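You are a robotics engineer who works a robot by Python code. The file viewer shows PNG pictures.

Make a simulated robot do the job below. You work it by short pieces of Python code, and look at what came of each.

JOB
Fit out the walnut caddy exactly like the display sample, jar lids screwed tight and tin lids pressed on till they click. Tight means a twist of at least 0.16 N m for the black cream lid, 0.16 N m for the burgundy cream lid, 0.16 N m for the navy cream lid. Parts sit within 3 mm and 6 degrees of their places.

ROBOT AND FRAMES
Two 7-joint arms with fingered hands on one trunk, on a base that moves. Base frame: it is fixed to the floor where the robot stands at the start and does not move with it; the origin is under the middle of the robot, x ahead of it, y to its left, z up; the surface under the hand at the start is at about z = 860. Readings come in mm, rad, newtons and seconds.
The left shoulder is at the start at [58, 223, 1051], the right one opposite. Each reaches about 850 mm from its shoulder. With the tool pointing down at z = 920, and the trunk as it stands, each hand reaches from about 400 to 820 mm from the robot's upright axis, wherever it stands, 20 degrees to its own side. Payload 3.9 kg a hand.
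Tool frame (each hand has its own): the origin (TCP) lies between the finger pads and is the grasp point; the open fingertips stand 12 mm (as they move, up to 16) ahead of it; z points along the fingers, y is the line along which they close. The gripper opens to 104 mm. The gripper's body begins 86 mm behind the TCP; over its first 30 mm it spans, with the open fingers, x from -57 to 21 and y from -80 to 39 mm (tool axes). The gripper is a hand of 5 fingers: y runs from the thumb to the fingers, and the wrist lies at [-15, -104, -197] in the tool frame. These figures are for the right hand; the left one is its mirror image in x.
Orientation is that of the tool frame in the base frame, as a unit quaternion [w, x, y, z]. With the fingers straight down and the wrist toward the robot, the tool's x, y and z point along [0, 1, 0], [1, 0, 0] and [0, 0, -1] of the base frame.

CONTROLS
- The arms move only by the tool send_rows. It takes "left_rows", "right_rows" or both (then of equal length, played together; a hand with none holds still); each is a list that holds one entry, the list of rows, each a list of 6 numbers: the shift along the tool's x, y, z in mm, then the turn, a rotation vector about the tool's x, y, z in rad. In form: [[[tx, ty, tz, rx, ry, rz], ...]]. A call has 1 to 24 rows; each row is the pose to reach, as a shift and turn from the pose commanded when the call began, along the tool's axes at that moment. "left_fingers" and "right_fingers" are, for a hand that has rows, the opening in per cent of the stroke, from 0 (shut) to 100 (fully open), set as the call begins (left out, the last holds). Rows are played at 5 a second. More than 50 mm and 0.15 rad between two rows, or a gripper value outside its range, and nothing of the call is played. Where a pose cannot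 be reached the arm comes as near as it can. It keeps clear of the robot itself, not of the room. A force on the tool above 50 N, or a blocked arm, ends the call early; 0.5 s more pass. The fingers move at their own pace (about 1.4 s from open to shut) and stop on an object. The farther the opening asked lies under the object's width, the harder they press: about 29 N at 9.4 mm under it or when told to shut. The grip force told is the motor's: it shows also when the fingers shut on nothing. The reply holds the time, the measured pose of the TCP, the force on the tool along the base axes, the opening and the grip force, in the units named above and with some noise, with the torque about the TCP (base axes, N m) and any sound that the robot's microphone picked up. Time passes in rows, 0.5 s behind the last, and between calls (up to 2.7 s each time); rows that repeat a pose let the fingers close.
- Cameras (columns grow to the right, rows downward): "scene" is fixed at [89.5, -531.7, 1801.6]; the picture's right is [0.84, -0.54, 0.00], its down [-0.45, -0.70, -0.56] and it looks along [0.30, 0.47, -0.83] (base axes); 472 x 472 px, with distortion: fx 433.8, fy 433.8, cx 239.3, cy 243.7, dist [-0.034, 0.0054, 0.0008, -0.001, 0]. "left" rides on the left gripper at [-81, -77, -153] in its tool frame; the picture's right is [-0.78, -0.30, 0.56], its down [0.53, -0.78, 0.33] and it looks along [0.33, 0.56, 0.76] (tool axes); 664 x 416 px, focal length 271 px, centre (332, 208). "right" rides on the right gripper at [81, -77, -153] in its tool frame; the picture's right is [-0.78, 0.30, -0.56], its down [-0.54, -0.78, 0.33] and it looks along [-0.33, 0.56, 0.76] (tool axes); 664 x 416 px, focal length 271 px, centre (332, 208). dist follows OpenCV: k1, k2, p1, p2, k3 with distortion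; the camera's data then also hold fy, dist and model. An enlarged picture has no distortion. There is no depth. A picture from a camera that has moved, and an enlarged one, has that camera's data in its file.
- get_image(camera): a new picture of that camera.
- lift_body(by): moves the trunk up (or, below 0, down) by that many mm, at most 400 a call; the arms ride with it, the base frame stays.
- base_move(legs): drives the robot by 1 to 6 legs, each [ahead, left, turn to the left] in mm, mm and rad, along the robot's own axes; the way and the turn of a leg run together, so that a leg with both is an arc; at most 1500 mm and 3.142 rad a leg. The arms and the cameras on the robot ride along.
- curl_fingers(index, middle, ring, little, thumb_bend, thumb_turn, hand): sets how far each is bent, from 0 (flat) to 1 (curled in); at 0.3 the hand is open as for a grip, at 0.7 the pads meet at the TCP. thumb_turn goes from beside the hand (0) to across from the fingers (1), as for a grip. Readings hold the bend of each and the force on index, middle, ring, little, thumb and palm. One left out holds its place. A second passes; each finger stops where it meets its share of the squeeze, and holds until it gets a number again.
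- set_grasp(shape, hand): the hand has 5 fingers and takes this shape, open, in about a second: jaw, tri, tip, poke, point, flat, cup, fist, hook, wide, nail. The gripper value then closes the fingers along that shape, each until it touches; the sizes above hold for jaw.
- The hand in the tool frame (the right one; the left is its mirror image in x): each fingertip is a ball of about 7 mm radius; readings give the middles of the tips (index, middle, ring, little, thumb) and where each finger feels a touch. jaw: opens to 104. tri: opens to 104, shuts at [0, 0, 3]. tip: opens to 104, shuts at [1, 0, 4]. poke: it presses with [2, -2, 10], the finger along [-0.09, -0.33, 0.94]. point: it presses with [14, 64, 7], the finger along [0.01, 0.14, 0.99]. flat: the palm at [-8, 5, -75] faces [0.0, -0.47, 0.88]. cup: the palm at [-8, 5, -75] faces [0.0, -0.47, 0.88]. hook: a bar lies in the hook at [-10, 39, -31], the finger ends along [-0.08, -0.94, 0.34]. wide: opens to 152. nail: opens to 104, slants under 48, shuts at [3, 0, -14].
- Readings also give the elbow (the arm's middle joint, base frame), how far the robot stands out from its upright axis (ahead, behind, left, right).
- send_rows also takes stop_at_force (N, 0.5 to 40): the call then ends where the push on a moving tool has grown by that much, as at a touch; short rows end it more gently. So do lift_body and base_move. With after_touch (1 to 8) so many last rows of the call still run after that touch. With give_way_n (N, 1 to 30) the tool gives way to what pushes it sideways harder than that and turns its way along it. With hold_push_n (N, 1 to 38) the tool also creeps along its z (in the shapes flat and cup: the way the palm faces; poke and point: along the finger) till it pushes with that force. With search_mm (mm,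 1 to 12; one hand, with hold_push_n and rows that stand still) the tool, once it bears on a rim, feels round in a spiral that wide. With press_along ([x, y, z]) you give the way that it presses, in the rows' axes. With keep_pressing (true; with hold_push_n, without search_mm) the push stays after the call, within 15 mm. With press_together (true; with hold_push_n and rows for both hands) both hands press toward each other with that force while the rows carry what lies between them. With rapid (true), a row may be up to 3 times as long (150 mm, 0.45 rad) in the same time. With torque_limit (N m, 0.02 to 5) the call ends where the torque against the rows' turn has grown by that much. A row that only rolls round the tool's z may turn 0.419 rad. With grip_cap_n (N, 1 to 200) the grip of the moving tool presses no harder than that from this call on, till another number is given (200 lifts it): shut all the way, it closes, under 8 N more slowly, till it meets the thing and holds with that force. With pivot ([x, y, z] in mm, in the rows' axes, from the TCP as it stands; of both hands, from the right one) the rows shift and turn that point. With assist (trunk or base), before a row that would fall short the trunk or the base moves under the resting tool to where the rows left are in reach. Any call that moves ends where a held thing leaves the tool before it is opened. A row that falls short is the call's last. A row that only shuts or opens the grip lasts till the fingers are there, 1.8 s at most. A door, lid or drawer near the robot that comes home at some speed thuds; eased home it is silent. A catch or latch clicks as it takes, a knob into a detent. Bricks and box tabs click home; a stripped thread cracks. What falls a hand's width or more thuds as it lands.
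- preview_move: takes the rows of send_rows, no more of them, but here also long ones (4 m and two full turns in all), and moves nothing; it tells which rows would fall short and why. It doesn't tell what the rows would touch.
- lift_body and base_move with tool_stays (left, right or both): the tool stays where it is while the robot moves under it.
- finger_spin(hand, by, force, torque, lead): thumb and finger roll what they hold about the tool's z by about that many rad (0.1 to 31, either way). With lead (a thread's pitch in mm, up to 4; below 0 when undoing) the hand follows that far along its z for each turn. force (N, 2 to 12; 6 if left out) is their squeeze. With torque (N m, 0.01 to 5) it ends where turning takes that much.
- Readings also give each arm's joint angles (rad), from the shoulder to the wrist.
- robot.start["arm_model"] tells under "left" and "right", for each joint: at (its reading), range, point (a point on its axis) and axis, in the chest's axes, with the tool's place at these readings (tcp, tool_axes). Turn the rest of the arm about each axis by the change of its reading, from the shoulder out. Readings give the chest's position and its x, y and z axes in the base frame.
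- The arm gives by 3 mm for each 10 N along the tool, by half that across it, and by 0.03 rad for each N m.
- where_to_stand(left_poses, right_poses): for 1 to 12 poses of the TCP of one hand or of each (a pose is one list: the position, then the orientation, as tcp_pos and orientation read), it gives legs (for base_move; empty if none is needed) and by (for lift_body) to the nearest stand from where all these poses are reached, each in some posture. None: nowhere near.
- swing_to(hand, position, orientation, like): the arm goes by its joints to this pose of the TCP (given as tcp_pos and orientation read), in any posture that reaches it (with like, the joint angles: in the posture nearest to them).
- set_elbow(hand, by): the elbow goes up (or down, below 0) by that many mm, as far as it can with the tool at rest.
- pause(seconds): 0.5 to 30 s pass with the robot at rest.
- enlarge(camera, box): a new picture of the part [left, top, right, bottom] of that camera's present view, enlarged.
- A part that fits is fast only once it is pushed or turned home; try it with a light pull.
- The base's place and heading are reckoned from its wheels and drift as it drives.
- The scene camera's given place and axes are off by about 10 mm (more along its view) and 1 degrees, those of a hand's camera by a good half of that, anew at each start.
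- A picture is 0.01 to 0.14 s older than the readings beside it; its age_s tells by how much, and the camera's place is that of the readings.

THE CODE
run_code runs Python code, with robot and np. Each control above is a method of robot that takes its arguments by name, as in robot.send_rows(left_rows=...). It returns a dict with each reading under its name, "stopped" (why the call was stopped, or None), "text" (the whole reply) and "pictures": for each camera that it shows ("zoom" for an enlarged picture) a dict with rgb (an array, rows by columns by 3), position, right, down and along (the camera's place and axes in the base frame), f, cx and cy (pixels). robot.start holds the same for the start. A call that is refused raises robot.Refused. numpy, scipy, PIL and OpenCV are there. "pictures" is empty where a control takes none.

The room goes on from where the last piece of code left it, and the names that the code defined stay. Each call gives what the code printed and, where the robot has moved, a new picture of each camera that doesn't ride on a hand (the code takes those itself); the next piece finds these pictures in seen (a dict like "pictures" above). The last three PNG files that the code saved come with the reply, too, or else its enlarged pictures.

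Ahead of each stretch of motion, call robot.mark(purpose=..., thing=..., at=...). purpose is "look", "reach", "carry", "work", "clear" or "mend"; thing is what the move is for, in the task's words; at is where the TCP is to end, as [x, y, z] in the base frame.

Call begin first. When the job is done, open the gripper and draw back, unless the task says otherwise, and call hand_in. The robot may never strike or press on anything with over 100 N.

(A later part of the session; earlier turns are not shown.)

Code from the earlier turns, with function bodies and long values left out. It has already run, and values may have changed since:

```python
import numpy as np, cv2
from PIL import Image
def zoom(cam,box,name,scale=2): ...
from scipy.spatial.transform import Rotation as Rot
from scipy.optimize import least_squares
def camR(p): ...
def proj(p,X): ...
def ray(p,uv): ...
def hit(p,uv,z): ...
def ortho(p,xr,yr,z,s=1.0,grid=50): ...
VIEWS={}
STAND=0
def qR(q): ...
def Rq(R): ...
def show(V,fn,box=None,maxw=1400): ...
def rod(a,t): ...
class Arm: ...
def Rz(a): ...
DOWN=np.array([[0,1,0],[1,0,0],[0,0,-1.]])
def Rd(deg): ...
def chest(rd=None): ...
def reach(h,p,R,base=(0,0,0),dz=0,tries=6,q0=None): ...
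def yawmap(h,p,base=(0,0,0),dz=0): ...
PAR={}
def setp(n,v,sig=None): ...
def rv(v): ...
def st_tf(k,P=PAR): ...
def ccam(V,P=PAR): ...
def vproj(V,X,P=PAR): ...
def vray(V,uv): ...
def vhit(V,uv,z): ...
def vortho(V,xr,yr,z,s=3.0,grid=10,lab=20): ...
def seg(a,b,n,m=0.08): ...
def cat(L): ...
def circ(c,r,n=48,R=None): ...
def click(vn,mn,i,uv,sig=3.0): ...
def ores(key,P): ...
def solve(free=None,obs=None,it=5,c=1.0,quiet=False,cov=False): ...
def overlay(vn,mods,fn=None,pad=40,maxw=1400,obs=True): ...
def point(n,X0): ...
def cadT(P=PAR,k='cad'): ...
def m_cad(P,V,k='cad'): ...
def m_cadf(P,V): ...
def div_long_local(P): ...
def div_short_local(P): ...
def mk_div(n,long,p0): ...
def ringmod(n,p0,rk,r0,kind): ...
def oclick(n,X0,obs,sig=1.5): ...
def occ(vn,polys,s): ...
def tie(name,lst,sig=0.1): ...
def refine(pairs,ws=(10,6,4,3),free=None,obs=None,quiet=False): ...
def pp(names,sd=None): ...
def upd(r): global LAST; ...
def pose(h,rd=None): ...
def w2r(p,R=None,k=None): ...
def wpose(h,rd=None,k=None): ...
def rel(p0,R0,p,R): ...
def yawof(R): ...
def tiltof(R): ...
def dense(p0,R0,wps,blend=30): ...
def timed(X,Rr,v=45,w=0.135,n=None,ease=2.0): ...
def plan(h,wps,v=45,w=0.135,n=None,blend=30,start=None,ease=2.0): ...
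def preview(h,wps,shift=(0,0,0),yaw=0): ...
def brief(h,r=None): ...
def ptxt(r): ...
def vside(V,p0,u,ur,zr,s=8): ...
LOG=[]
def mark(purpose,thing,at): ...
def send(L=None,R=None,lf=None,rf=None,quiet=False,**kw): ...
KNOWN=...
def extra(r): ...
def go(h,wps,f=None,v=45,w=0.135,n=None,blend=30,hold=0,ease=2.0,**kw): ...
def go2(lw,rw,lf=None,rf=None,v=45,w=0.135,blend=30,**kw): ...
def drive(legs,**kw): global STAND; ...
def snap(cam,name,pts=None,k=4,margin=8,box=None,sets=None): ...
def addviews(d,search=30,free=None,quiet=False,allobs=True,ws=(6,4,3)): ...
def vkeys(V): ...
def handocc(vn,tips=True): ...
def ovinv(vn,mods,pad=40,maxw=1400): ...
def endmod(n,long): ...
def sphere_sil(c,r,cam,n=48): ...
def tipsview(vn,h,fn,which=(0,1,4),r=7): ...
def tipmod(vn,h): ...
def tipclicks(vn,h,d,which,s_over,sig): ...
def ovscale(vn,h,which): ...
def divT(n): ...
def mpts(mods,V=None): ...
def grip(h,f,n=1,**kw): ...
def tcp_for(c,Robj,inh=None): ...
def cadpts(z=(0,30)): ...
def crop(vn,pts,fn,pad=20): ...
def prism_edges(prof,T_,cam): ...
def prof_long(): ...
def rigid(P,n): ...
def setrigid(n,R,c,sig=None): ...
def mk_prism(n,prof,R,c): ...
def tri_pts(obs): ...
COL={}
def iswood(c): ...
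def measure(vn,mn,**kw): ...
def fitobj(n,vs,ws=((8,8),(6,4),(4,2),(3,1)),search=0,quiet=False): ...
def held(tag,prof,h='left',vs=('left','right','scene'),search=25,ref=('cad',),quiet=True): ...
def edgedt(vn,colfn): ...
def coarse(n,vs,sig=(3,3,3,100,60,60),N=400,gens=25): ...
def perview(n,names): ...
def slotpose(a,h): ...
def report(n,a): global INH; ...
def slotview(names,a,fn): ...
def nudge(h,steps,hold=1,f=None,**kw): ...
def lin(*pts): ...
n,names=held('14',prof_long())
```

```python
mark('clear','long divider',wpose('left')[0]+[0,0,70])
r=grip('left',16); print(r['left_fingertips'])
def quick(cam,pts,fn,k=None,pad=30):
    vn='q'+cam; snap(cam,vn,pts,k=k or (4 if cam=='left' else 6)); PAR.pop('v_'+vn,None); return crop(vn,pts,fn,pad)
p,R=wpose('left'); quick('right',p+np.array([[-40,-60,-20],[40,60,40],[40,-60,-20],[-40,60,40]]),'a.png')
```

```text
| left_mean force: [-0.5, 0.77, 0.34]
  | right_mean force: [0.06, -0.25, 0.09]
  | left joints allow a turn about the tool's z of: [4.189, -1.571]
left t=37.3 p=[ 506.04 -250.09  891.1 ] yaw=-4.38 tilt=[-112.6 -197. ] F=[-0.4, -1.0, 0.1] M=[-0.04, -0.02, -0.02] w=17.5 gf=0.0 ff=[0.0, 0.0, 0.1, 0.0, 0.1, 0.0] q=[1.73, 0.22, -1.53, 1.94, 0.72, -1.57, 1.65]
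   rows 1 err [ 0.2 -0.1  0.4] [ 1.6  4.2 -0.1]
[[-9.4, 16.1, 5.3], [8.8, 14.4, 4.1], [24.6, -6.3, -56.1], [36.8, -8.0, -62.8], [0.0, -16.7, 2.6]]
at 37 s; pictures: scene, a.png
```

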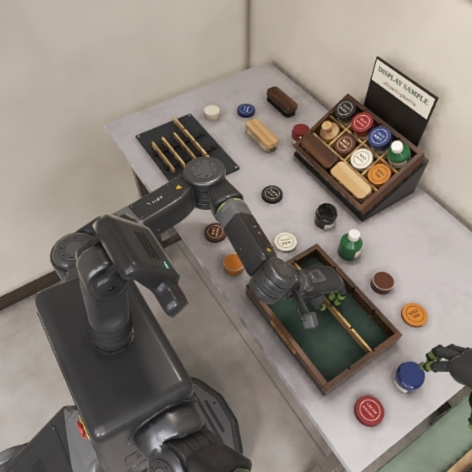

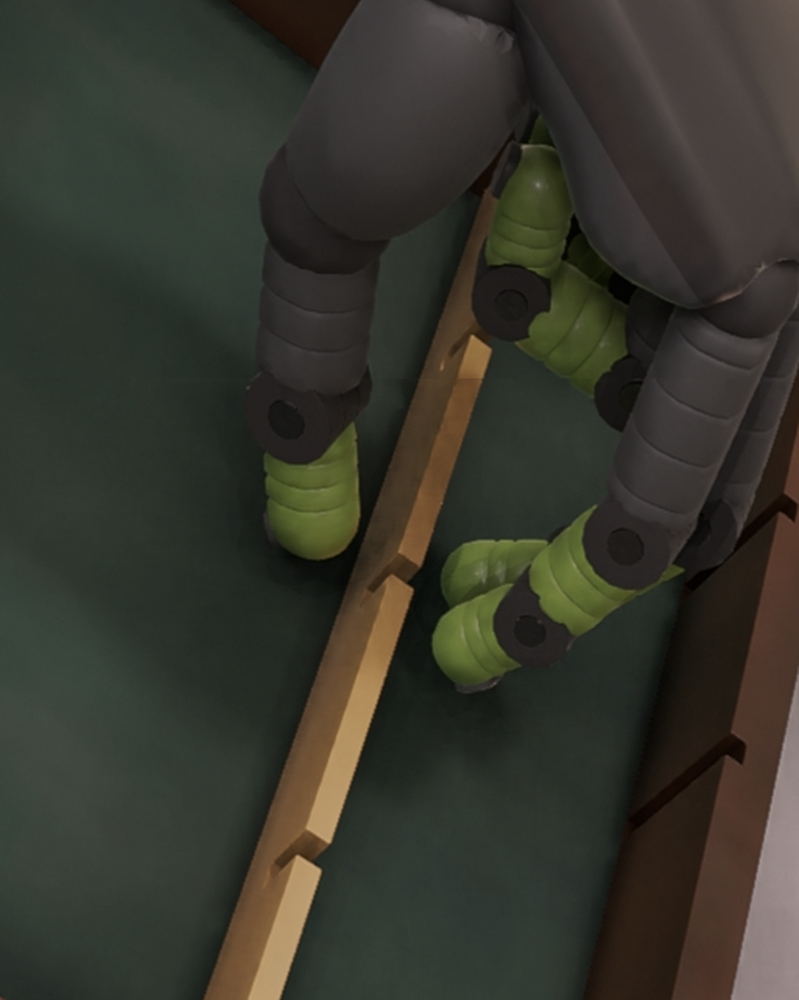

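```python
def cmdchain(h,p0,R0,i0=0,verbose=True):
    p,R=np.array(p0,float),R0
    for a,kw,r_ in LOG[i0:]:
        if h+'_rows' in a:
            row=np.array(a[h+'_rows'][0][-1]); d=R@row[:3]; p=p+d; R=R@rv(row[3:]); pm,Rm=pose(h,r_)
            if verbose: print(r_['time'],'d',d.round(1),'meas-cmd',(pm-p).round(1),(Rot.from_matrix(Rm@R.T).as_rotvec()*1000).round(1),r_[h+'_force'],r_['chest position'])
    return p,R
cmdchain('left',[575.6,-98.8,1093.9],Rd(0))
p,R=wpose('left'); Rdv,cdv=divT('D2'); tgt=cdv+Rdv@[0,22,-4]
mark('reach','long divider',tgt)
r=go('left',[(p+[0,0,70],R),(tgt+[0,-60,75],Rdv@DOWN),(tgt+[0,0,60],Rdv@DOWN),(tgt+[0,0,26],Rdv@DOWN)],v=45,blend=45,hold=1)
snap('left','l15',mpts(['D2','S1','Lnavy'])); handocc('l15')
for m in('D2','S1','S2','S3'): COL[m]=iswood
sd=addviews({'l15':['S1','Lnavy']},search=15,free=['v_l15']); pp(['v_l15'],sd)
mk_prism('D2b',prof_long(),Rdv,cdv); COL['D2b']=iswood; fitobj('D2b',['l15'],search=10); pp(['D2b','D2'])
```

```text
6.9 d [ -20.8  502.9 -145.9] meas-cmd [1.4 2.9 1.9] [ 4.2  7.1 -0.6] [-0.5, 0.3, -0.2] [30.1, -177.4, 1058.5]
8.3 d [ -0.9   2.8 -62.2] meas-cmd [-0.2  3.6  0.7] [-0.1  2.8 -5.9] [0.7, 0.7, 0.5] [30.1, -177.3, 1058.5]
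10.5 d [0. 0. 0.] meas-cmd [-1.2  1.   0.4] [-2.9  5.6 -7.3] [2.2, -2.6, -0.5] [30.4, -177.9, 1058.5]
15.9 d [ -38.9 -655.4   40.9] meas-cmd [-0.9  0.3  0.4] [ 3.   3.  -0.5] [-0.3, 0.3, 0.1] [30.1, -179.2, 1057.1]
18.2 d [-0.1  0.1 30. ] meas-cmd [-1.1  2.4  1.1] [1.6 1.6 3.8] [0.0, 0.0, 0.1] [30.1, -179.1, 1057.1]
20.2 d [ -6.5  -3.5 -30. ] meas-cmd [0.5 3.1 1. ] [2.4 2.3 0.5] [-0.5, -0.4, -0.3] [31.2, -180.3, 1055.8]
22.4 d [-0.8 -2.9  3.1] meas-cmd [-1.6  3.2 -1. ] [ 3.2  0.3 -1.1] [0.3, -0.2, 0.4] [31.1, -180.5, 1055.8]
24.1 d [ 1.   1.1 -8.3] meas-cmd [-0.6  3.1  2. ] [-1.7  0.3 -1. ] [-0.1, -0.1, 0.4] [31.1, -180.4, 1055.8]
25.4 d [-4.5 -0.1 -1.8] meas-cmd [-1.   2.7  2.4] [1.5 1.6 0.2] [1.0, -0.3, 4.6] [31.0, -180.3, 1055.8]
27.6 d [ 6.3  0.1 -1.5] meas-cmd [-1.8  2.5  3.3] [1.5 1.6 0.2] [-1.8, 0.7, 6.1] [29.6, -179.9, 1057.6]
29.5 d [-11.5   2.6   0.4] meas-cmd [0.5 2.3 3.6] [-0.5 -2.5  4.4] [2.6, -0.8, 5.1] [30.4, -180.1, 1057.4]
30.7 d [-1.5 -2.2 -0.3] meas-cmd [-1.7  3.4  0.5] [5.6 3.  3.3] [1.0, -0.1, -0.2] [30.6, -180.2, 1057.3]
32.8 d [12.3 -2.2 -2. ] meas-cmd [0.2 3.9 0.7] [5.6 3.  3.3] [-1.3, 2.7, 0.7] [30.5, -179.6, 1057.3]
34.5 d [ -1.1   0.4 -28.5] meas-cmd [-1.7  4.3  2.8] [ 4.2  1.5 -1. ] [-0.2, 4.6, 4.4] [30.4, -179.6, 1056.9]
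37.3 d [0. 0. 0.] meas-cmd [-1.5  4.2  3.2] [ 5.8  5.6 -1.1] [-0.4, -1.0, 0.1] [30.8, -180.1, 1056.9]
  | left joints allow a turn about the tool's z of: [1.047, -2.618]
left t=42.4 p=[518.53 415.09 906.2 ] yaw=0.43 tilt=[-4.2 -7.1] F=[0.7, -0.7, -0.5] M=[-0.01, 0.0, 0.01] w=17.5 gf=0.1 ff=[0.0, 0.0, 0.0, 0.0, 0.0, 0.0] q=[1.6, 1.47, -1.24, 1.34, 1.6, -1.1, -0.14]
   rows 20 err [-0.94 -1.6  -6.94] [-4.2 -7.1  3.5]
l15/S1 n39 m0.22; l15/Lnavy n60 m0.08
v_l15 [ 0.92 -0.05 -0.14 -0.39  0.73  2.14] +-[0.07 0.17 0.22 0.87 0.61 0.3 ]
l15/D2b n83 m0.28
D2b [519.57 394.7  891.08   3.59   0.46  -5.9 ] 
D2 [519.56 394.7  891.13   3.92   0.02   0.01]
at 42 s; pictures: scene, 611_zoom.png, 612_zoom.png, 613_zoom.png
```

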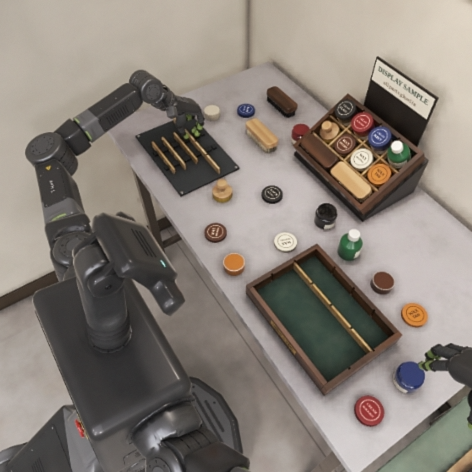

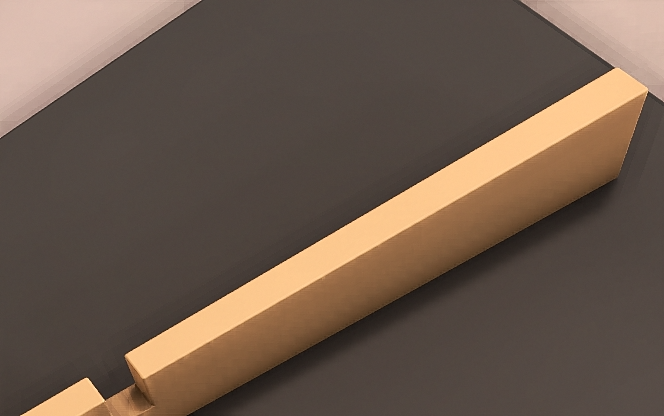

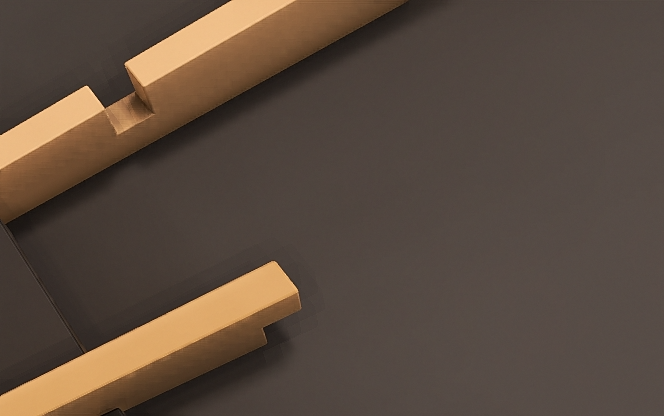

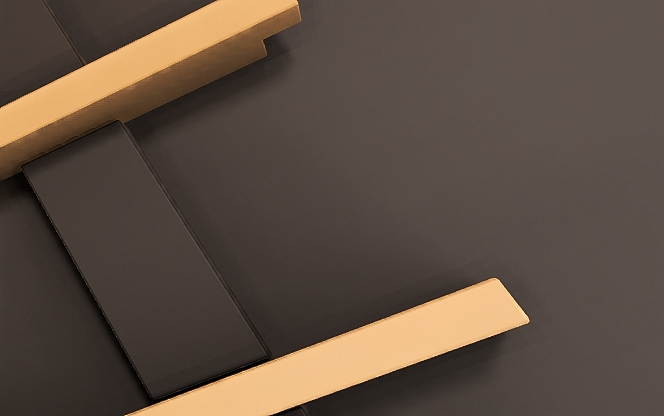

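```python
CMD={}
def fitchain(h,p0,R0,i0=0):
    def f(x):
        p,R=np.array(p0)+x[:3],rv(x[3:]/1000)@R0; out=[]
        for a,kw,r_ in LOG[i0:]:
            if h+'_rows' in a:
                row=np.array(a[h+'_rows'][0][-1]); p=p+R@row[:3]; R=R@rv(row[3:]); pm,Rm=pose(h,r_)
                if np.linalg.norm(r_[h+'_force'])<2: out.append(np.r_[pm-p,Rot.from_matrix(Rm@R.T).as_rotvec()*1000/3])
        f.end=(p,R); f.out=np.array(out); return np.concatenate(out)
    x=least_squares(f,np.zeros(6)).x; f(x); print(h,x.round(1),f.out.std(0).round(2),f.out[-1].round(1)); return f.end
CMD['left']=fitchain('left',[575.6,-98.8,1093.9],Rd(0))
pm,Rm=pose('right'); CMD['right']=(pm,Rm)
def send(L=None,R=None,lf=None,rf=None,quiet=False,learn=0.25,**kw):
    """L,R: lists of absolute commanded (p,R) in the reading frame"""
    seqs={'left':L,'right':R}; n=max(len(s) for s in seqs.values() if s)
    for h in seqs:
        if seqs[h]: seqs[h]=list(seqs[h])+[seqs[h][-1]]*(n-len(seqs[h]))
    i=0
    while i<n:
        a={}; new={}
        for h,f in(('left',lf),('right',rf)):
            if seqs[h]:
                a[h+'_rows']=[[rel(*CMD[h],*pr) for pr in seqs[h][i:i+24]]]; new[h]=seqs[h][min(i+23,n-1)]
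                if f is not None and i==0: a[h+'_fingers']=float(f)
        r=upd(robot.send_rows(**a,**kw)); LOG.append((a,kw,{k:v for k,v in r.items() if k!='pictures'})); i+=24
        CMD.update(new)
        if r['stopped']: print('STOPPED:',r['stopped']); break
    extra(r)
    for h in seqs:
        if seqs[h]:
            p,Rm=pose(h); e=p-CMD[h][0]; er=Rot.from_matrix(Rm@CMD[h][1].T).as_rotvec()
            if not quiet: brief(h); print('   rows',n,'meas-cmd',e.round(2),(er*1000).round(1))
            F=np.array(r.get(h+'_mean force',r[h+'_force']),float)
            if r['stopped'] or 'hold_push_n' in kw or 'give_way_n' in kw or np.linalg.norm(e)>6+0.4*np.linalg.norm(F):
                CMD[h]=(p-F*[0.15,0.15,0.3],Rm if np.linalg.norm(er)>0.02 else CMD[h][1])
            elif np.linalg.norm(F)<1.5 and n>3: CMD[h]=(CMD[h][0]+learn*e,rv(learn*0.6*er)@CMD[h][1])
    return r
def extra(r):
    for l in r['text'].split('\n'):
        if not l.replace('right_','left_').replace('right joints','left joints').startswith(KNOWN+('left joints allow',)) and not('mean force' in l and max(map(abs,eval(l.split(':')[1])))<0.7): print('  |',l)
def plan(h,wps,v=45,w=0.135,n=None,blend=30,start=None,ease=2.0):
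    p0,R0=start or CMD[h]; X,Rr=dense(p0,R0,[w2r(*w_) for w_ in wps],blend); return timed(X,Rr,v,w,n,ease)
def preview(h,wps,shift=(0,0,0),yaw=0):
    p0,R0=CMD[h]; rows=[rel(p0,R0,*w2r(Rz(yaw)@(np.array(p,float)+shift),Rz(yaw)@R)) for p,R in wps]
    return robot.preview_move(**{h+'_rows':[rows]})
def cpose(h):
    Rs,ts=st_tf(STAND); p,R=CMD[h]; return Rs@p+ts,Rs@R
def grip(h,f,n=1,**kw):
    s=[CMD[h]]*n
    return send(L=s,lf=f,**kw) if h=='left' else send(R=s,rf=f,**kw)
def nudge(h,steps,hold=1,f=None,**kw):
    p,R=CMD[h]; Rc=st_tf(STAND)[0].T@cadT()[0]; s=[]
    for d in steps:
        d=np.r_[d,np.zeros(6-len(d))]; s.append((p+Rc@d[:3],rv(Rc@d[3:]/1000)@R))
    s+=[s[-1]]*hold; kw.setdefault('learn',0)
    return send(L=s,lf=f,**kw) if h=='left' else send(R=s,rf=f,**kw)
def blank(): Image.new('RGB',(8,8)).save('a.png')
r=go('left',[(tgt+[-0.5,0,0],Rdv@DOWN)],v=15)
r=grip('left',1,n=3,grip_cap_n=13); print(r['left_fingertips']); blank()
```

```text
left [-0.3  2.6  0.8  1.4  2.5 -0.6] [0.89 0.99 1.2  0.75 0.8  0.88] [-1.1 -0.4 -1.6  0.1 -1.3  1. ]
  | left_touch: [-, [12.8, 12.7, 12.3], -, -, -]
left t=43.6 p=[518.43 416.39 887.3 ] yaw=0.59 tilt=[-1.4  1.4] F=[0.0, -0.5, 1.2] M=[0.0, -0.03, 0.0] w=17.5 gf=0.2 ff=[0.0, 1.3, 0.1, 0.0, 0.0, 0.0] q=[1.56, 1.47, -1.26, 1.34, 1.61, -1.06, -0.14]
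   rows 3 meas-cmd [-0.54 -0.3   0.16] [-1.4  1.4  6.4]
  | left_mean force: [1.86, 0.19, 0.83]
  | left_touch: [[-8.1, 1.7, 5.5], [10.2, 2.7, 4.2], -, -, [-0.5, -3.7, 2.3]]
left t=45.5 p=[518.63 417.39 887.9 ] yaw=0.59 tilt=[-1.4  1.4] F=[2.9, -0.4, -0.5] M=[0.05, -0.03, 0.04] w=1.8 gf=13.2 ff=[7.5, 5.9, 0.0, 0.0, 9.8, 0.1] q=[1.56, 1.47, -1.26, 1.35, 1.61, -1.05, -0.14]
   rows 3 meas-cmd [-0.34  0.7   0.76] [-1.4  1.4  6.4]
[[-8.3, 5.4, 3.7], [8.7, 6.3, 3.0], [25.4, -7.2, -63.3], [36.0, -7.1, -68.0], [-0.4, -9.1, 1.3]]
at 46 s; pictures: scene, a.png
```

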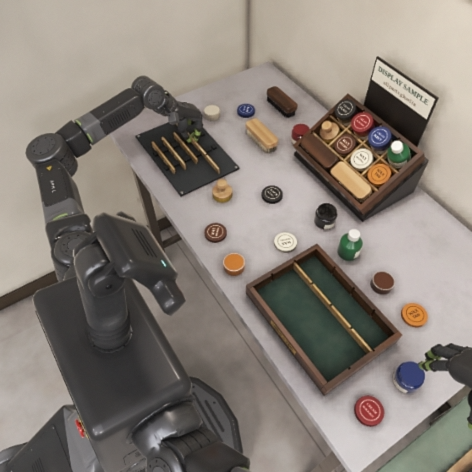

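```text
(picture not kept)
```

```python
p,R=wpose('left'); INH=(R.T@(cdv-p),R.T@Rdv); INH[0][1]=-1.0
tp,tR=tcp_for(*slotpose(4,16)); mark('carry','long divider',tp-[0,0,48])
p,R=cpose('left')
r=go('left',[(p+[0.5,0,25],R),(p+[0,0,80],R),(tp+[0,0,30],tR),(tp,tR)],v=42,blend=40,hold=2); print(r['left_fingertips'])
n,names=held('16',prof_long()); coarse(n,names,sig=(2,2,2,80,40,40)); fitobj(n,names); perview(n,names); report(n,4); overlay(names[0],[n],'a.png',pad=100)
```

```text
| left_touch: [[-8.0, 0.8, 4.5], [9.7, 1.6, 3.9], -, -, [0.4, -4.0, 2.3]]
left t=50.9 p=[ 441.76 -238.53  939.7 ] yaw=1.08 tilt=[-2.9  2.8] F=[0.2, 0.6, -0.8] M=[-0.01, -0.03, 0.04] w=1.7 gf=12.7 ff=[5.6, 4.9, 0.0, 0.0, 10.7, 0.0] q=[2.0, 0.15, -1.52, 1.94, 1.22, -1.7, 1.78]
   rows 22 meas-cmd [ 1.42 -0.16 -0.44] [-1.4  1.4 -2.2]
[[-8.9, 5.6, 4.3], [9.5, 5.5, 4.0], [25.4, -4.7, -65.0], [37.5, -5.0, -71.2], [0.0, -9.0, 1.7]]
l16/H16 n87 m0.35; r16/H16 n133 m0.39; s16/H16 n74 m0.30
l16 88 m0.26 [ 440.48 -260.81  944.15  -27.46  -42.01   18.12] +- [0.05 0.04 0.14 0.47 1.28 2.05]
r16 132 m0.16 [ 440.55 -259.87  943.65  -28.01  -40.31   31.03] +- [0.07 0.8  0.59 0.35 2.27 2.37]
s16 76 m0.11 [ 441.06 -260.88  942.93  -30.28  -48.98   18.66] +- [0.59 0.39 1.44 3.87 8.97 5.93]
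right end [-5.66 -0.39 22.77] left end [ 5.91 -0.87 11.13] rot [-41.5  22.2 -42.1]
in-hand change [ 0.45 -0.74 -1.33] [ 21.  -39.9  40. ]
at 51 s; pictures: scene, a.png
```

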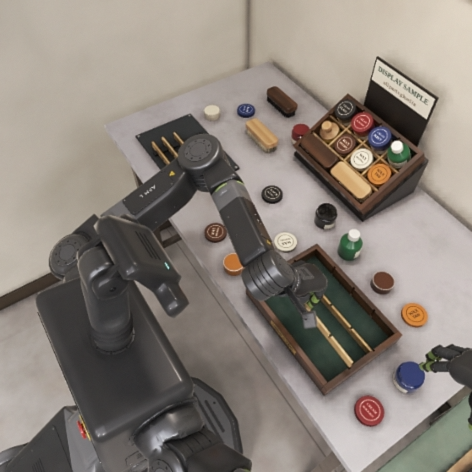

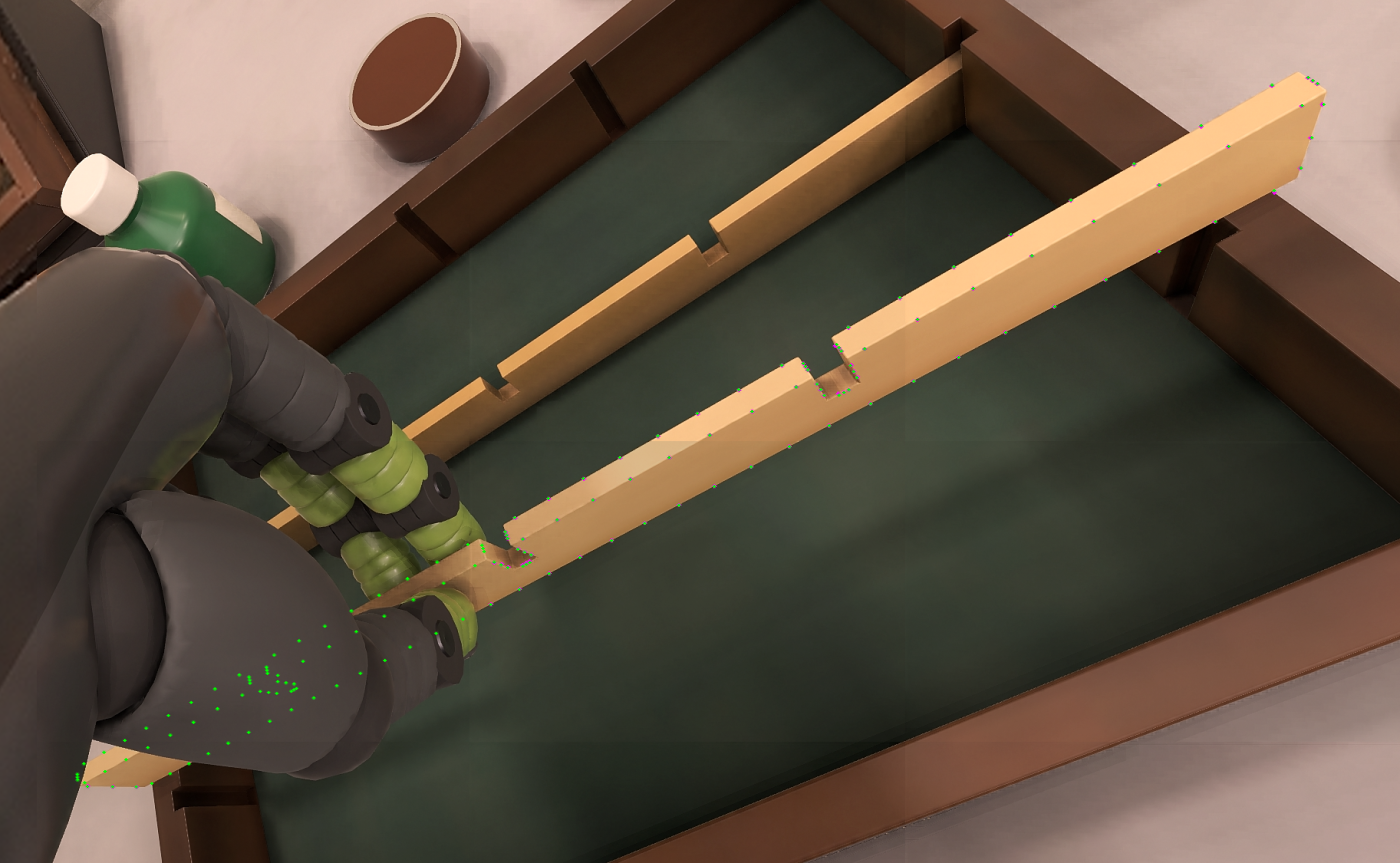

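```python
def endspose(a,eR,eL):
    """pose of a long divider from the offsets of its bottom ends (x,y,z) in the caddy frame"""
    Rc,cc=cadT(); L=PAR['dls'][0]; A=np.array(eR,float)+[PAR['cads'][a],-L/2,0]; B=np.array(eL,float)+[PAR['cads'][a],L/2,0]
    y=(B-A)/np.linalg.norm(B-A); x=np.cross(y,[0,0,1]); x/=np.linalg.norm(x); M=np.stack([x,y,np.cross(x,y)],1)
    return cc+Rc@((A+B)/2+M@[0,0,22]),Rc@M
tp,tR=tcp_for(*endspose(4,[3,1.2,-1.5],[12,1.2,-0.8]))
mark('work','long divider',tcp_for(*slotpose(4,-32))[0])
r=go('left',[(tp+[0,0,7],tR),(tp,tR)],v=6,w=0.04,blend=3,hold=1)
n,names=held('17',prof_long()); coarse(n,names,sig=(1,1,1,20,15,20)); fitobj(n,names); report(n,4); slotview(names,4,'a.png')
```

```text
| left_touch: [[-8.2, 1.1, 4.3], [8.5, 2.4, 3.2], -, -, [-0.9, -2.6, 1.9]]
left t=52.3 p=[ 448.66 -237.83  922.7 ] yaw=1.69 tilt=[ 41.3 -23.5] F=[0.1, 0.4, 0.0] M=[-0.02, 0.02, -0.01] w=2.2 gf=13.4 ff=[5.9, 5.9, 0.0, 0.0, 11.8, 0.0] q=[1.99, 0.12, -1.57, 1.92, 1.17, -1.71, 1.78]
   rows 7 meas-cmd [ 0.18 -0.47  0.07] [ 0.2 -4.2  1.5]
l17/H17 n87 m0.34; r17/H17 n137 m0.36; s17/H17 n91 m0.35
right end [3.53 1.43 0.03] left end [11.97  1.3   1.07] rot [  4.6  56.9 -30.3]
in-hand change [ 0.62  1.36 -1.55] [61.   3.8  1.9]
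at 52 s; pictures: scene, a.png
```

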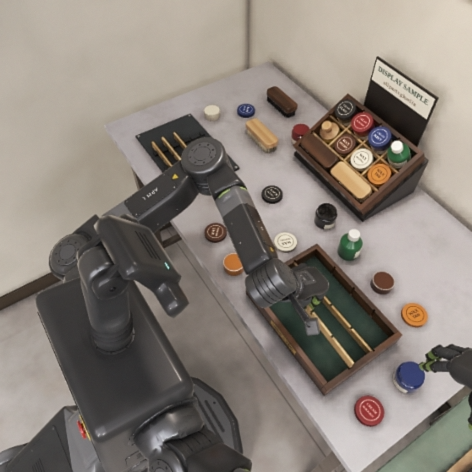

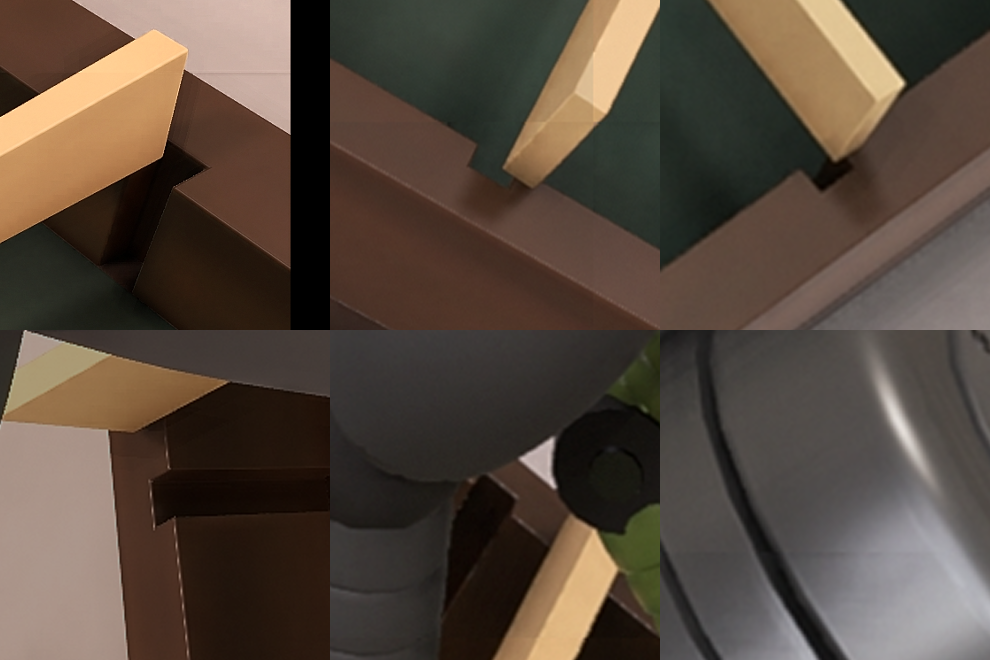

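```python
r=nudge('left',lin(([-1.5,0,-1.3,0,-15,0],1),([-5.8,0,-1.8,0,-30,0],4),([-6.8,-1.6,-2.2,0,-30,0],2),([-10,-1.7,-3.2,0,-30,0],4)))
n,names=held('18',prof_long()); coarse(n,names,sig=(1,1,1,20,15,30)); fitobj(n,names); report(n,4); slotview(names,4,'a.png')
```

```text
| left_touch: [[-7.5, 1.4, 4.6], [10.5, 1.1, 3.0], -, -, [0.0, -4.0, 1.8]]
left t=54.9 p=[ 438.15 -240.02  919.1 ] yaw=1.74 tilt=[ 44.6 -51.7] F=[0.5, 0.4, -1.2] M=[0.0, -0.01, 0.01] w=1.6 gf=13.4 ff=[5.6, 5.5, 0.0, 0.0, 11.1, 0.0] q=[2.0, 0.11, -1.58, 1.96, 1.15, -1.74, 1.84]
   rows 12 meas-cmd [-0.39 -0.7  -0.35] [ 2.9 -1.9  2.2]
l18/H18 n85 m0.41; r18/H18 n116 m0.45; s18/H18 n89 m0.10
right end [ 0.56  1.45 -8.96] left end [-2.3   1.23  1.6 ] rot [ 38.2 -35.6   9.6]
in-hand change [1.28 0.   0.61] [-63.6  30.9 -39.4]
at 55 s; pictures: scene, a.png
```

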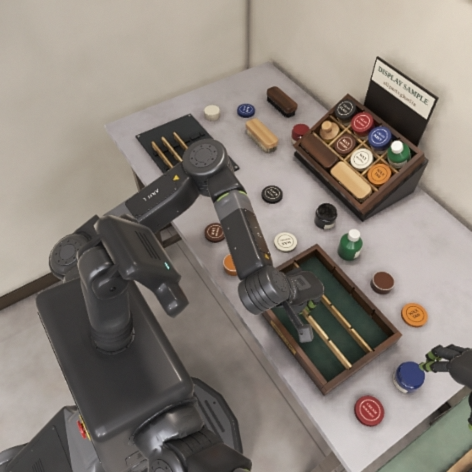

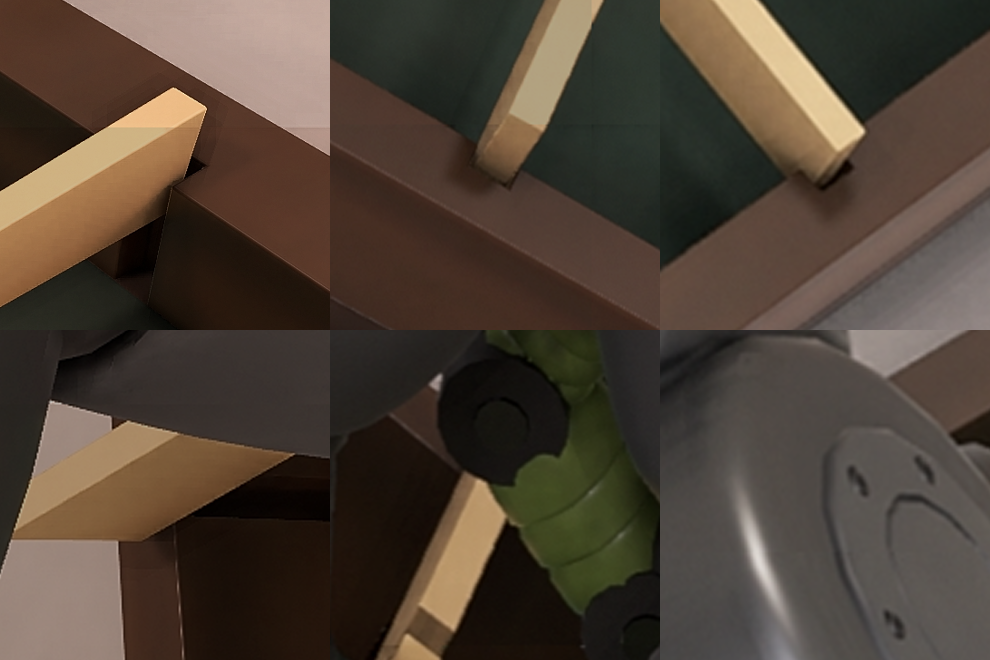

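```python
r=nudge('left',lin(([0,-1.9,-1.2,-12,10,0],2),([0.6,-1.9,-2.2,-20,10,0],1),([2.4,-1.9,-3.2,-26,15,0],3)))
n,names=held('19',prof_long()); coarse(n,names,sig=(1,1,1,10,15,30)); fitobj(n,names); report(n,4); slotview(names,4,'a.png')
```

```text
| left_touch: [[-7.8, 0.8, 3.5], [9.3, 1.1, 2.9], -, -, [-0.4, -3.3, 3.0]]
left t=56.4 p=[ 440.35 -240.93  918.6 ] yaw=2.03 tilt=[ 14.8 -39.3] F=[-2.2, 3.6, 2.4] M=[0.02, 0.05, 0.0] w=1.7 gf=12.6 ff=[5.7, 5.5, 0.0, 0.1, 12.2, 0.0] q=[1.98, 0.12, -1.57, 1.96, 1.15, -1.72, 1.83]
   rows 7 meas-cmd [-0.62  0.26  2.35] [-0.8 -4.2  6. ]
l19/H19 n87 m0.34; r19/H19 n127 m0.36; s19/H19 n88 m0.21
right end [  0.15  -0.   -10.46] left end [-0.71 -0.2   0.01] rot [37.7 29.6  3.6]
in-hand change [-0.65 -0.38  1.63] [51.8 29.6 11.3]
at 56 s; pictures: scene, a.png
```

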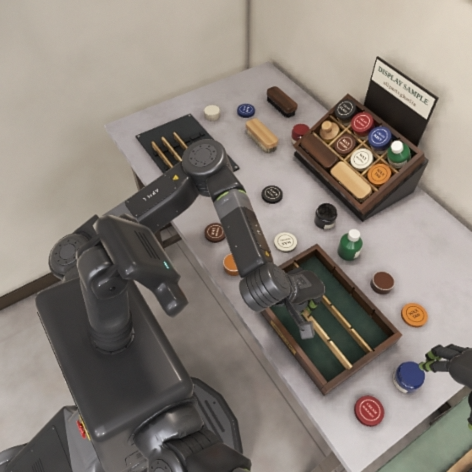

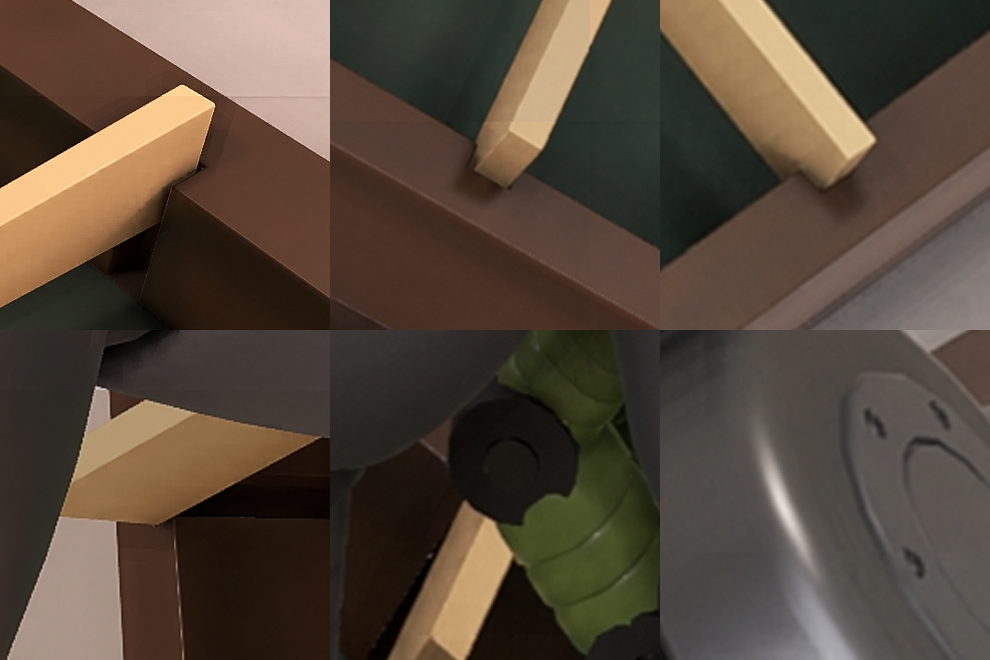

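```python
r=nudge('left',lin(([1.4,0.3,0,0,0,0],2),([1.4,0.3,-0.5,0,0,0],1),([-0.8,0.6,-3.5,-8,0,0],2)))
n,names=held('20',prof_long()); coarse(n,names,sig=(1,1,2,10,15,30)); fitobj(n,names); report(n,4); slotview(names,4,'a.png')
```

```text
| left_touch: [[-7.9, 1.0, 4.2], [9.8, 1.5, 3.2], -, -, [0.1, -4.2, 2.9]]
left t=58.0 p=[ 439.55 -240.12  914.8 ] yaw=1.96 tilt=[  7.6 -32.4] F=[0.7, 1.8, -0.1] M=[0.04, 0.01, 0.03] w=1.7 gf=13.4 ff=[6.0, 5.1, 0.1, 0.0, 11.1, 0.1] q=[1.97, 0.13, -1.57, 1.97, 1.14, -1.71, 1.84]
   rows 6 meas-cmd [-0.61  0.48  2.05] [0.  2.9 4.5]
l20/H20 n83 m0.31; r20/H20 n127 m0.50; s20/H20 n90 m0.17
right end [  0.23  -0.25 -10.22] left end [-0.38 -0.25 -9.18] rot [ 3.7 16.6  2.2]
in-hand change [-0.26  0.68  0.83] [-19.5 -27.3  -1.5]
at 58 s; pictures: scene, a.png
```

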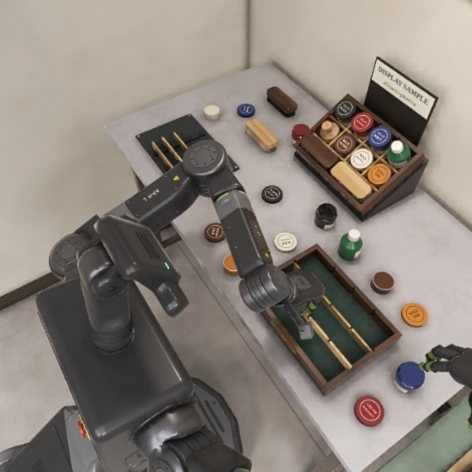

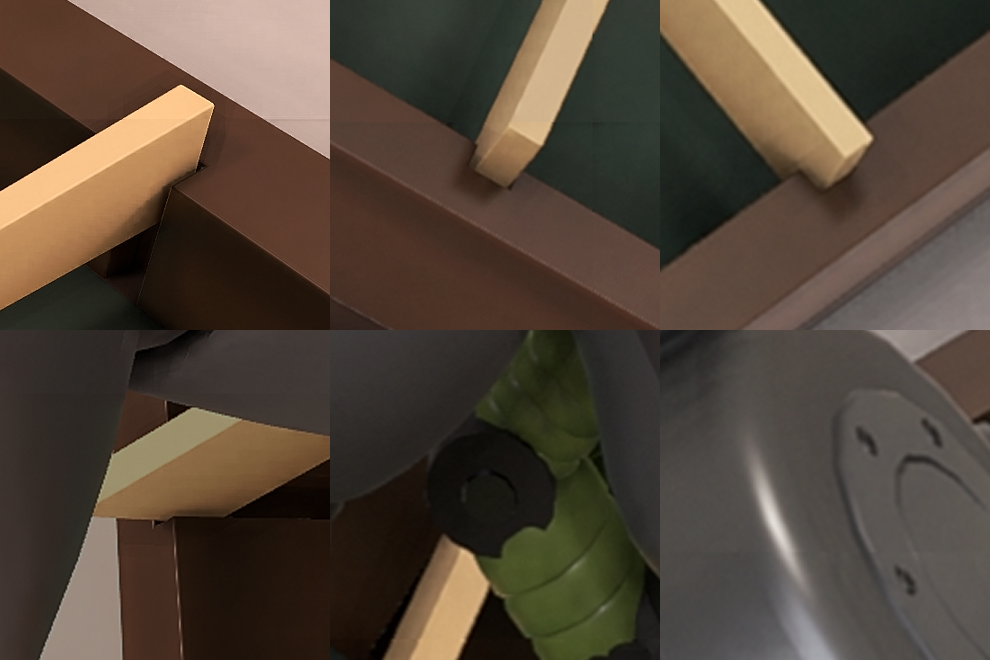

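```python
r=nudge('left',lin(([0,0.4,-18,0,0,0],3),([0,0.4,-23.3,0,0,0],2)),stop_at_force=10)
n,names=held('21',prof_long()); coarse(n,names,sig=(1,1,1,5,10,20)); fitobj(n,names); report(n,4); slotview(names,4,'a.png')
Ro,co=rigid(PAR,n)
if abs(co[2]-(PAR['cad'][3]-10))<1:
    mark('clear','long divider',wpose('left')[0]+[0,0,70]); r=grip('left',16)
d=PAR['S1']; u=Rz(d[3]/1000)@[0,1,0]; n_=Rz(d[3]/1000)@[1,0,0]
Image.fromarray(np.concatenate([vside(VIEWS[v],PAR[s][:3]-n_*2.5,u,[-80,80],[864,896]) for v,s in(('s2','S1'),('s2','S2'),('s2','S3'),('l15','S1'))])).save('b.png')
```

```text
| left_touch: [[-8.3, 1.4, 4.3], [7.9, 0.5, 2.7], -, -, [0.1, -4.1, 3.6]]
left t=59.5 p=[ 439.95 -241.12  890.6 ] yaw=1.96 tilt=[  7.6 -32.4] F=[0.2, 1.4, 3.4] M=[0.01, -0.02, 0.02] w=0.2 gf=13.0 ff=[6.4, 5.2, 0.1, 0.0, 12.3, 0.0] q=[1.94, 0.12, -1.62, 1.98, 1.09, -1.68, 1.87]
   rows 6 meas-cmd [-0.21 -0.92  1.15] [0.  2.9 4.5]
l21/H21 n61 m0.46; r21/H21 n93 m0.13; s21/H21 n65 m0.23
right end [ -0.41  -0.45 -31.68] left end [ -0.28  -0.45 -32.07] rot [-1.4 28.4 -0.5]
in-hand change [ 0.94 -0.31 -2.02] [11.9 -5.   2.6]
left t=61.5 p=[ 439.95 -241.52  890.5 ] yaw=1.72 tilt=[  7.5 -29.6] F=[0.1, 0.6, 0.8] M=[0.04, -0.05, -0.02] w=18.0 gf=0.1 ff=[0.1, 0.0, 0.0, 0.0, 0.0, 0.1] q=[1.94, 0.12, -1.62, 1.98, 1.1, -1.68, 1.87]
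   rows 1 meas-cmd [-0.21 -1.32  1.05] [0.  5.8 0.2]
at 62 s; pictures: scene, a.png, b.png
```

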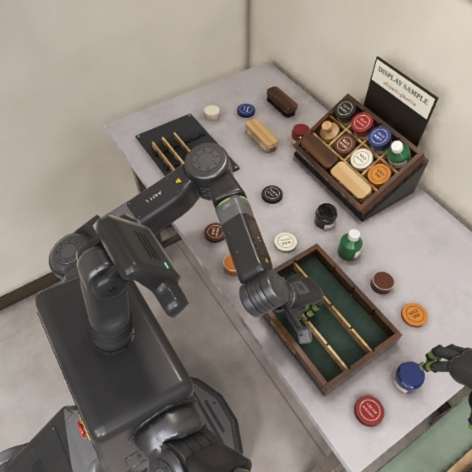

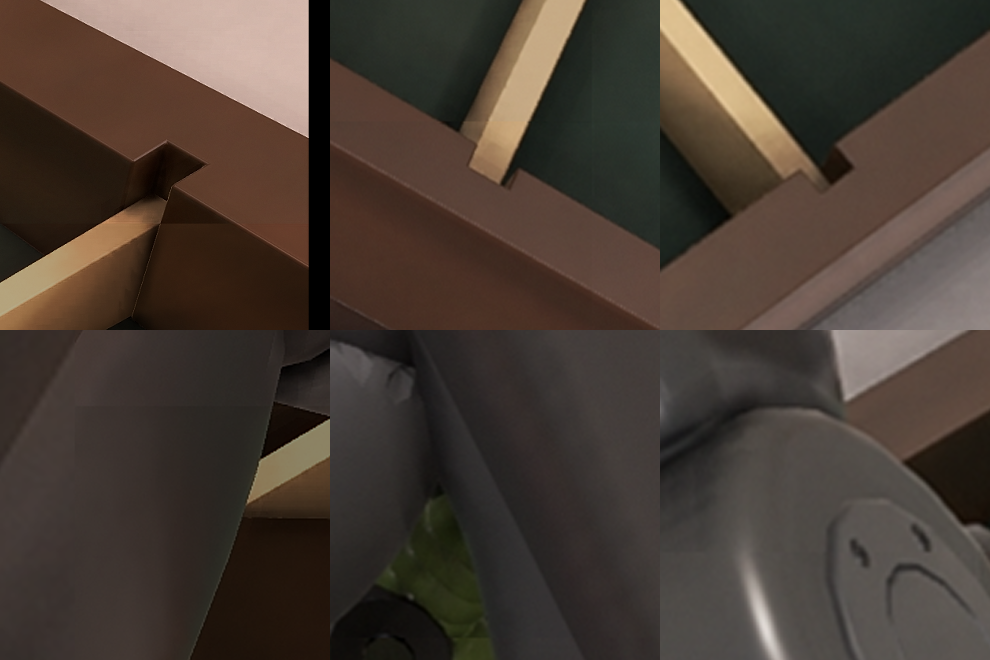

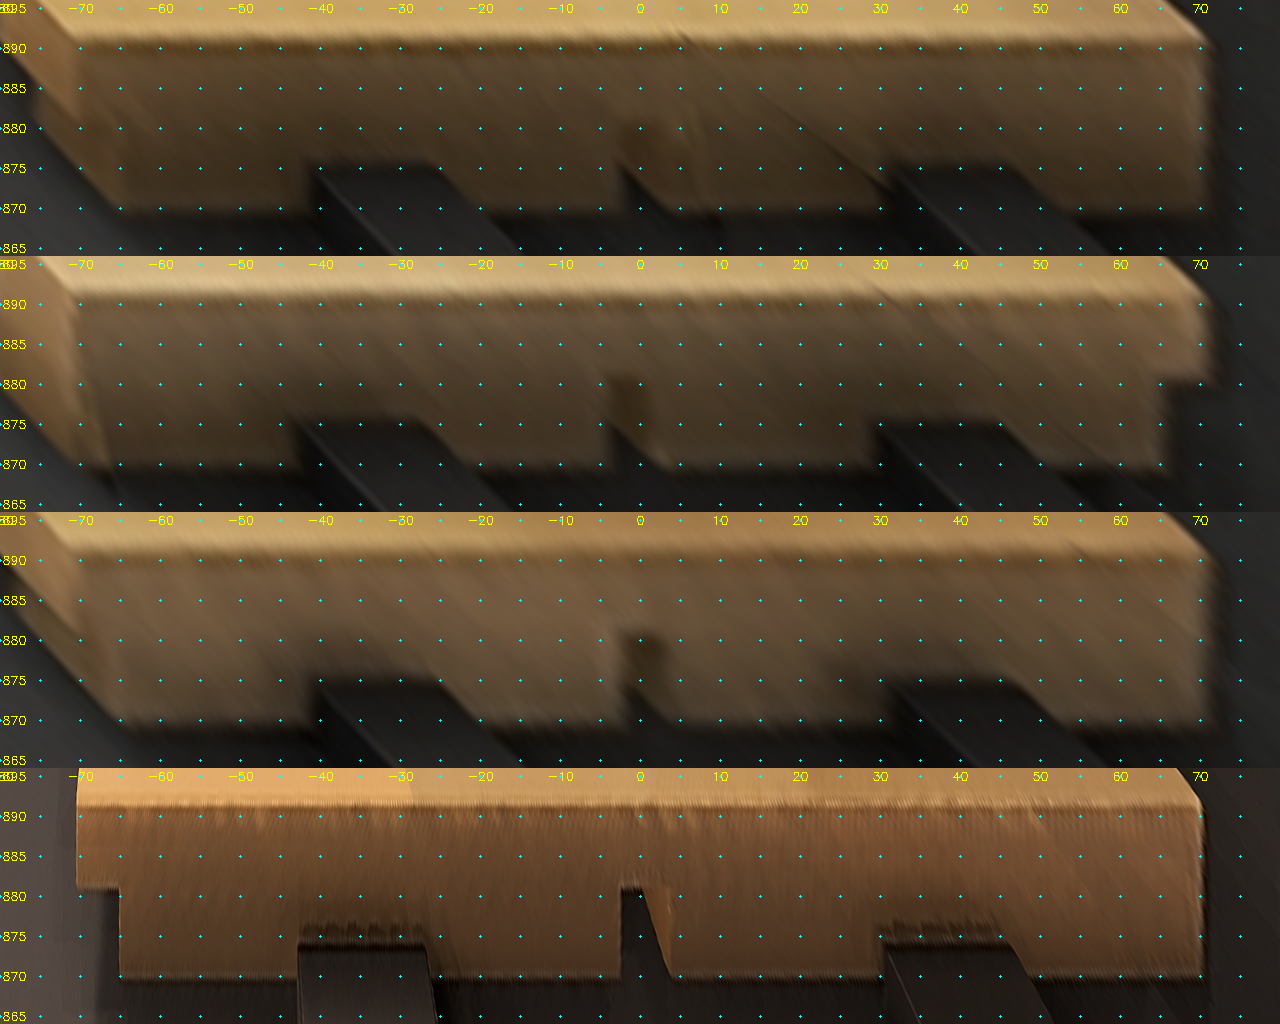

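```python
PROFS=[(-65.15,-22),(-2.35,-22),(-2.35,-10.4),(3.65,-10.4),(3.65,-22),(70.6,-22),(70.6,0),(-70.6,0),(-70.6,-10.4),(-65.15,-10.4)]
def shortpose(j,dz,dx=0,yb=0,yf=0,pitch=0):
    """j: +1 left slot, 0 middle, -1 right; dz bottom over rim; yb,yf lateral offsets of back and front end"""
    Rc,cc=cadT(); return cc+Rc@[PAR['cads'][3]-0.65+dx,j*PAR['cads'][5]+(yb+yf)/2,22+dz],Rc@Rz((yb-yf)/141.2)@rv([0,pitch,0])@Rz(-np.pi/2)
def reports(n,j):
    Ro,co=rigid(PAR,n); Rc,cc=cadT(); a1,a2,b=PAR['cads'][3:6]
    E=((np.array([[0,70.6,-22],[0,0.65,-22],[0,-68.35,-22]])@Ro.T+co-cc)@Rc)-np.array([[a1+69.95,j*b,0],[a1,j*b,0],[a2,j*b,0]])
    print('back',E[0].round(2),'mid',E[1].round(2),'front',E[2].round(2),'rot',(Rot.from_matrix(Rc.T@Ro@Rz(np.pi/2)).as_rotvec()*1000).round(1))
    p,R=wpose('left'); global INH; new=(R.T@(co-p),R.T@Ro); print('in-hand change',(new[0]-INH[0]).round(2),(Rot.from_matrix(new[1]@INH[1].T).as_rotvec()*1000).round(1)); INH=new
def spotview(names,pts,fn,rad=22,size=330):
    ims=[]
    for X in pts:
        row=[]
        for vn in names:
            V=VIEWS[vn]; uv=vproj(V,X); p_,R_,f=ccam(V); r_=rad*f/((X-p_)@R_[:,2]); k=size/2/r_
            M=np.array([[k,0,size/2-k*uv[0]],[0,k,size/2-k*uv[1]]]); row.append(cv2.warpAffine(V['rgb'],M,(size,size),flags=cv2.INTER_CUBIC))
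        ims.append(np.concatenate(row,1))
    Image.fromarray(np.concatenate(ims,0)).save(fn)
def sview(names,j,fn='a.png'):
    Rc,cc=cadT(); a1,a2,b=PAR['cads'][3:6]; spotview(names,[cc+Rc@[98,j*b,0],cc+Rc@[a1,j*b,-10],cc+Rc@[a2,j*b,-10]],fn,size=280)
Rdv,cdv=divT('S1'); tgt=cdv+Rdv@[0,24,-3]
p,R=cpose('left')
tp,tR=tcp_for(*shortpose(-1,8),inh=(DOWN.T@np.array([0,-24,3.]),DOWN.T))
print(ptxt(preview('left',[(p+[0,0,70],R),(tgt+[0,0,70],Rdv@DOWN),(tgt,Rdv@DOWN),(tgt+[0,0,70],Rdv@DOWN),(tp+[0,0,30],tR),(tp-[0,0,40],tR)])))
mark('reach','short divider',tgt)
r=go('left',[(p+[0,0,70],R),(tgt+[0,-60,70],Rdv@DOWN),(tgt+[0,0,55],Rdv@DOWN),(tgt,Rdv@DOWN)],v=45,blend=35,ease=3)
r=grip('left',1,n=2,grip_cap_n=13); print(r['left_fingertips']); blank()
```

```text
every row is in reach
left t=66.9 p=[482.53 418.03 888.7 ] yaw=0.59 tilt=[ 0.  -2.8] F=[-0.8, -0.1, 0.4] M=[0.0, -0.03, -0.03] w=18.1 gf=0.0 ff=[0.0, 0.0, 0.0, 0.1, 0.1, 0.0] q=[1.68, 1.59, -1.4, 1.47, 1.64, -1.04, -0.13]
   rows 21 meas-cmd [-1.92  0.18  0.52] [-0.  -2.8  6.5]
  | left_mean force: [0.81, -0.03, 0.4]
  | left_touch: [[-8.6, 1.7, 4.3], [8.3, 1.6, 5.0], -, -, [0.5, -3.4, 2.0]]
left t=68.5 p=[483.83 416.43 887.9 ] yaw=0.59 tilt=[ 0.  -2.8] F=[1.4, -0.1, 0.4] M=[0.01, -0.02, -0.02] w=0.8 gf=13.2 ff=[5.5, 7.6, 0.1, 0.0, 10.7, 0.1] q=[1.68, 1.59, -1.4, 1.47, 1.64, -1.03, -0.13]
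   rows 2 meas-cmd [-0.14 -1.46 -0.41] [-0.  -2.4  5.5]
[[-8.7, 5.7, 4.0], [7.8, 6.0, 4.0], [25.1, -7.5, -59.0], [36.0, -8.0, -65.5], [0.5, -9.2, 3.1]]
at 68 s; pictures: scene, a.png
```

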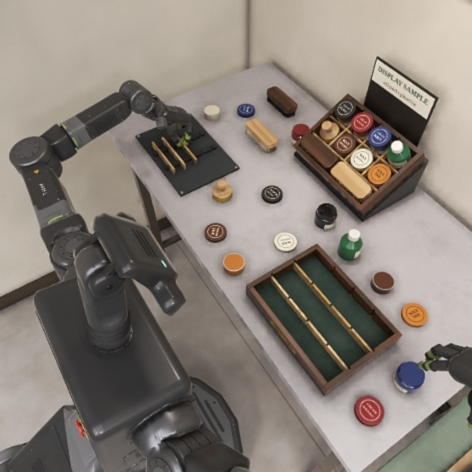

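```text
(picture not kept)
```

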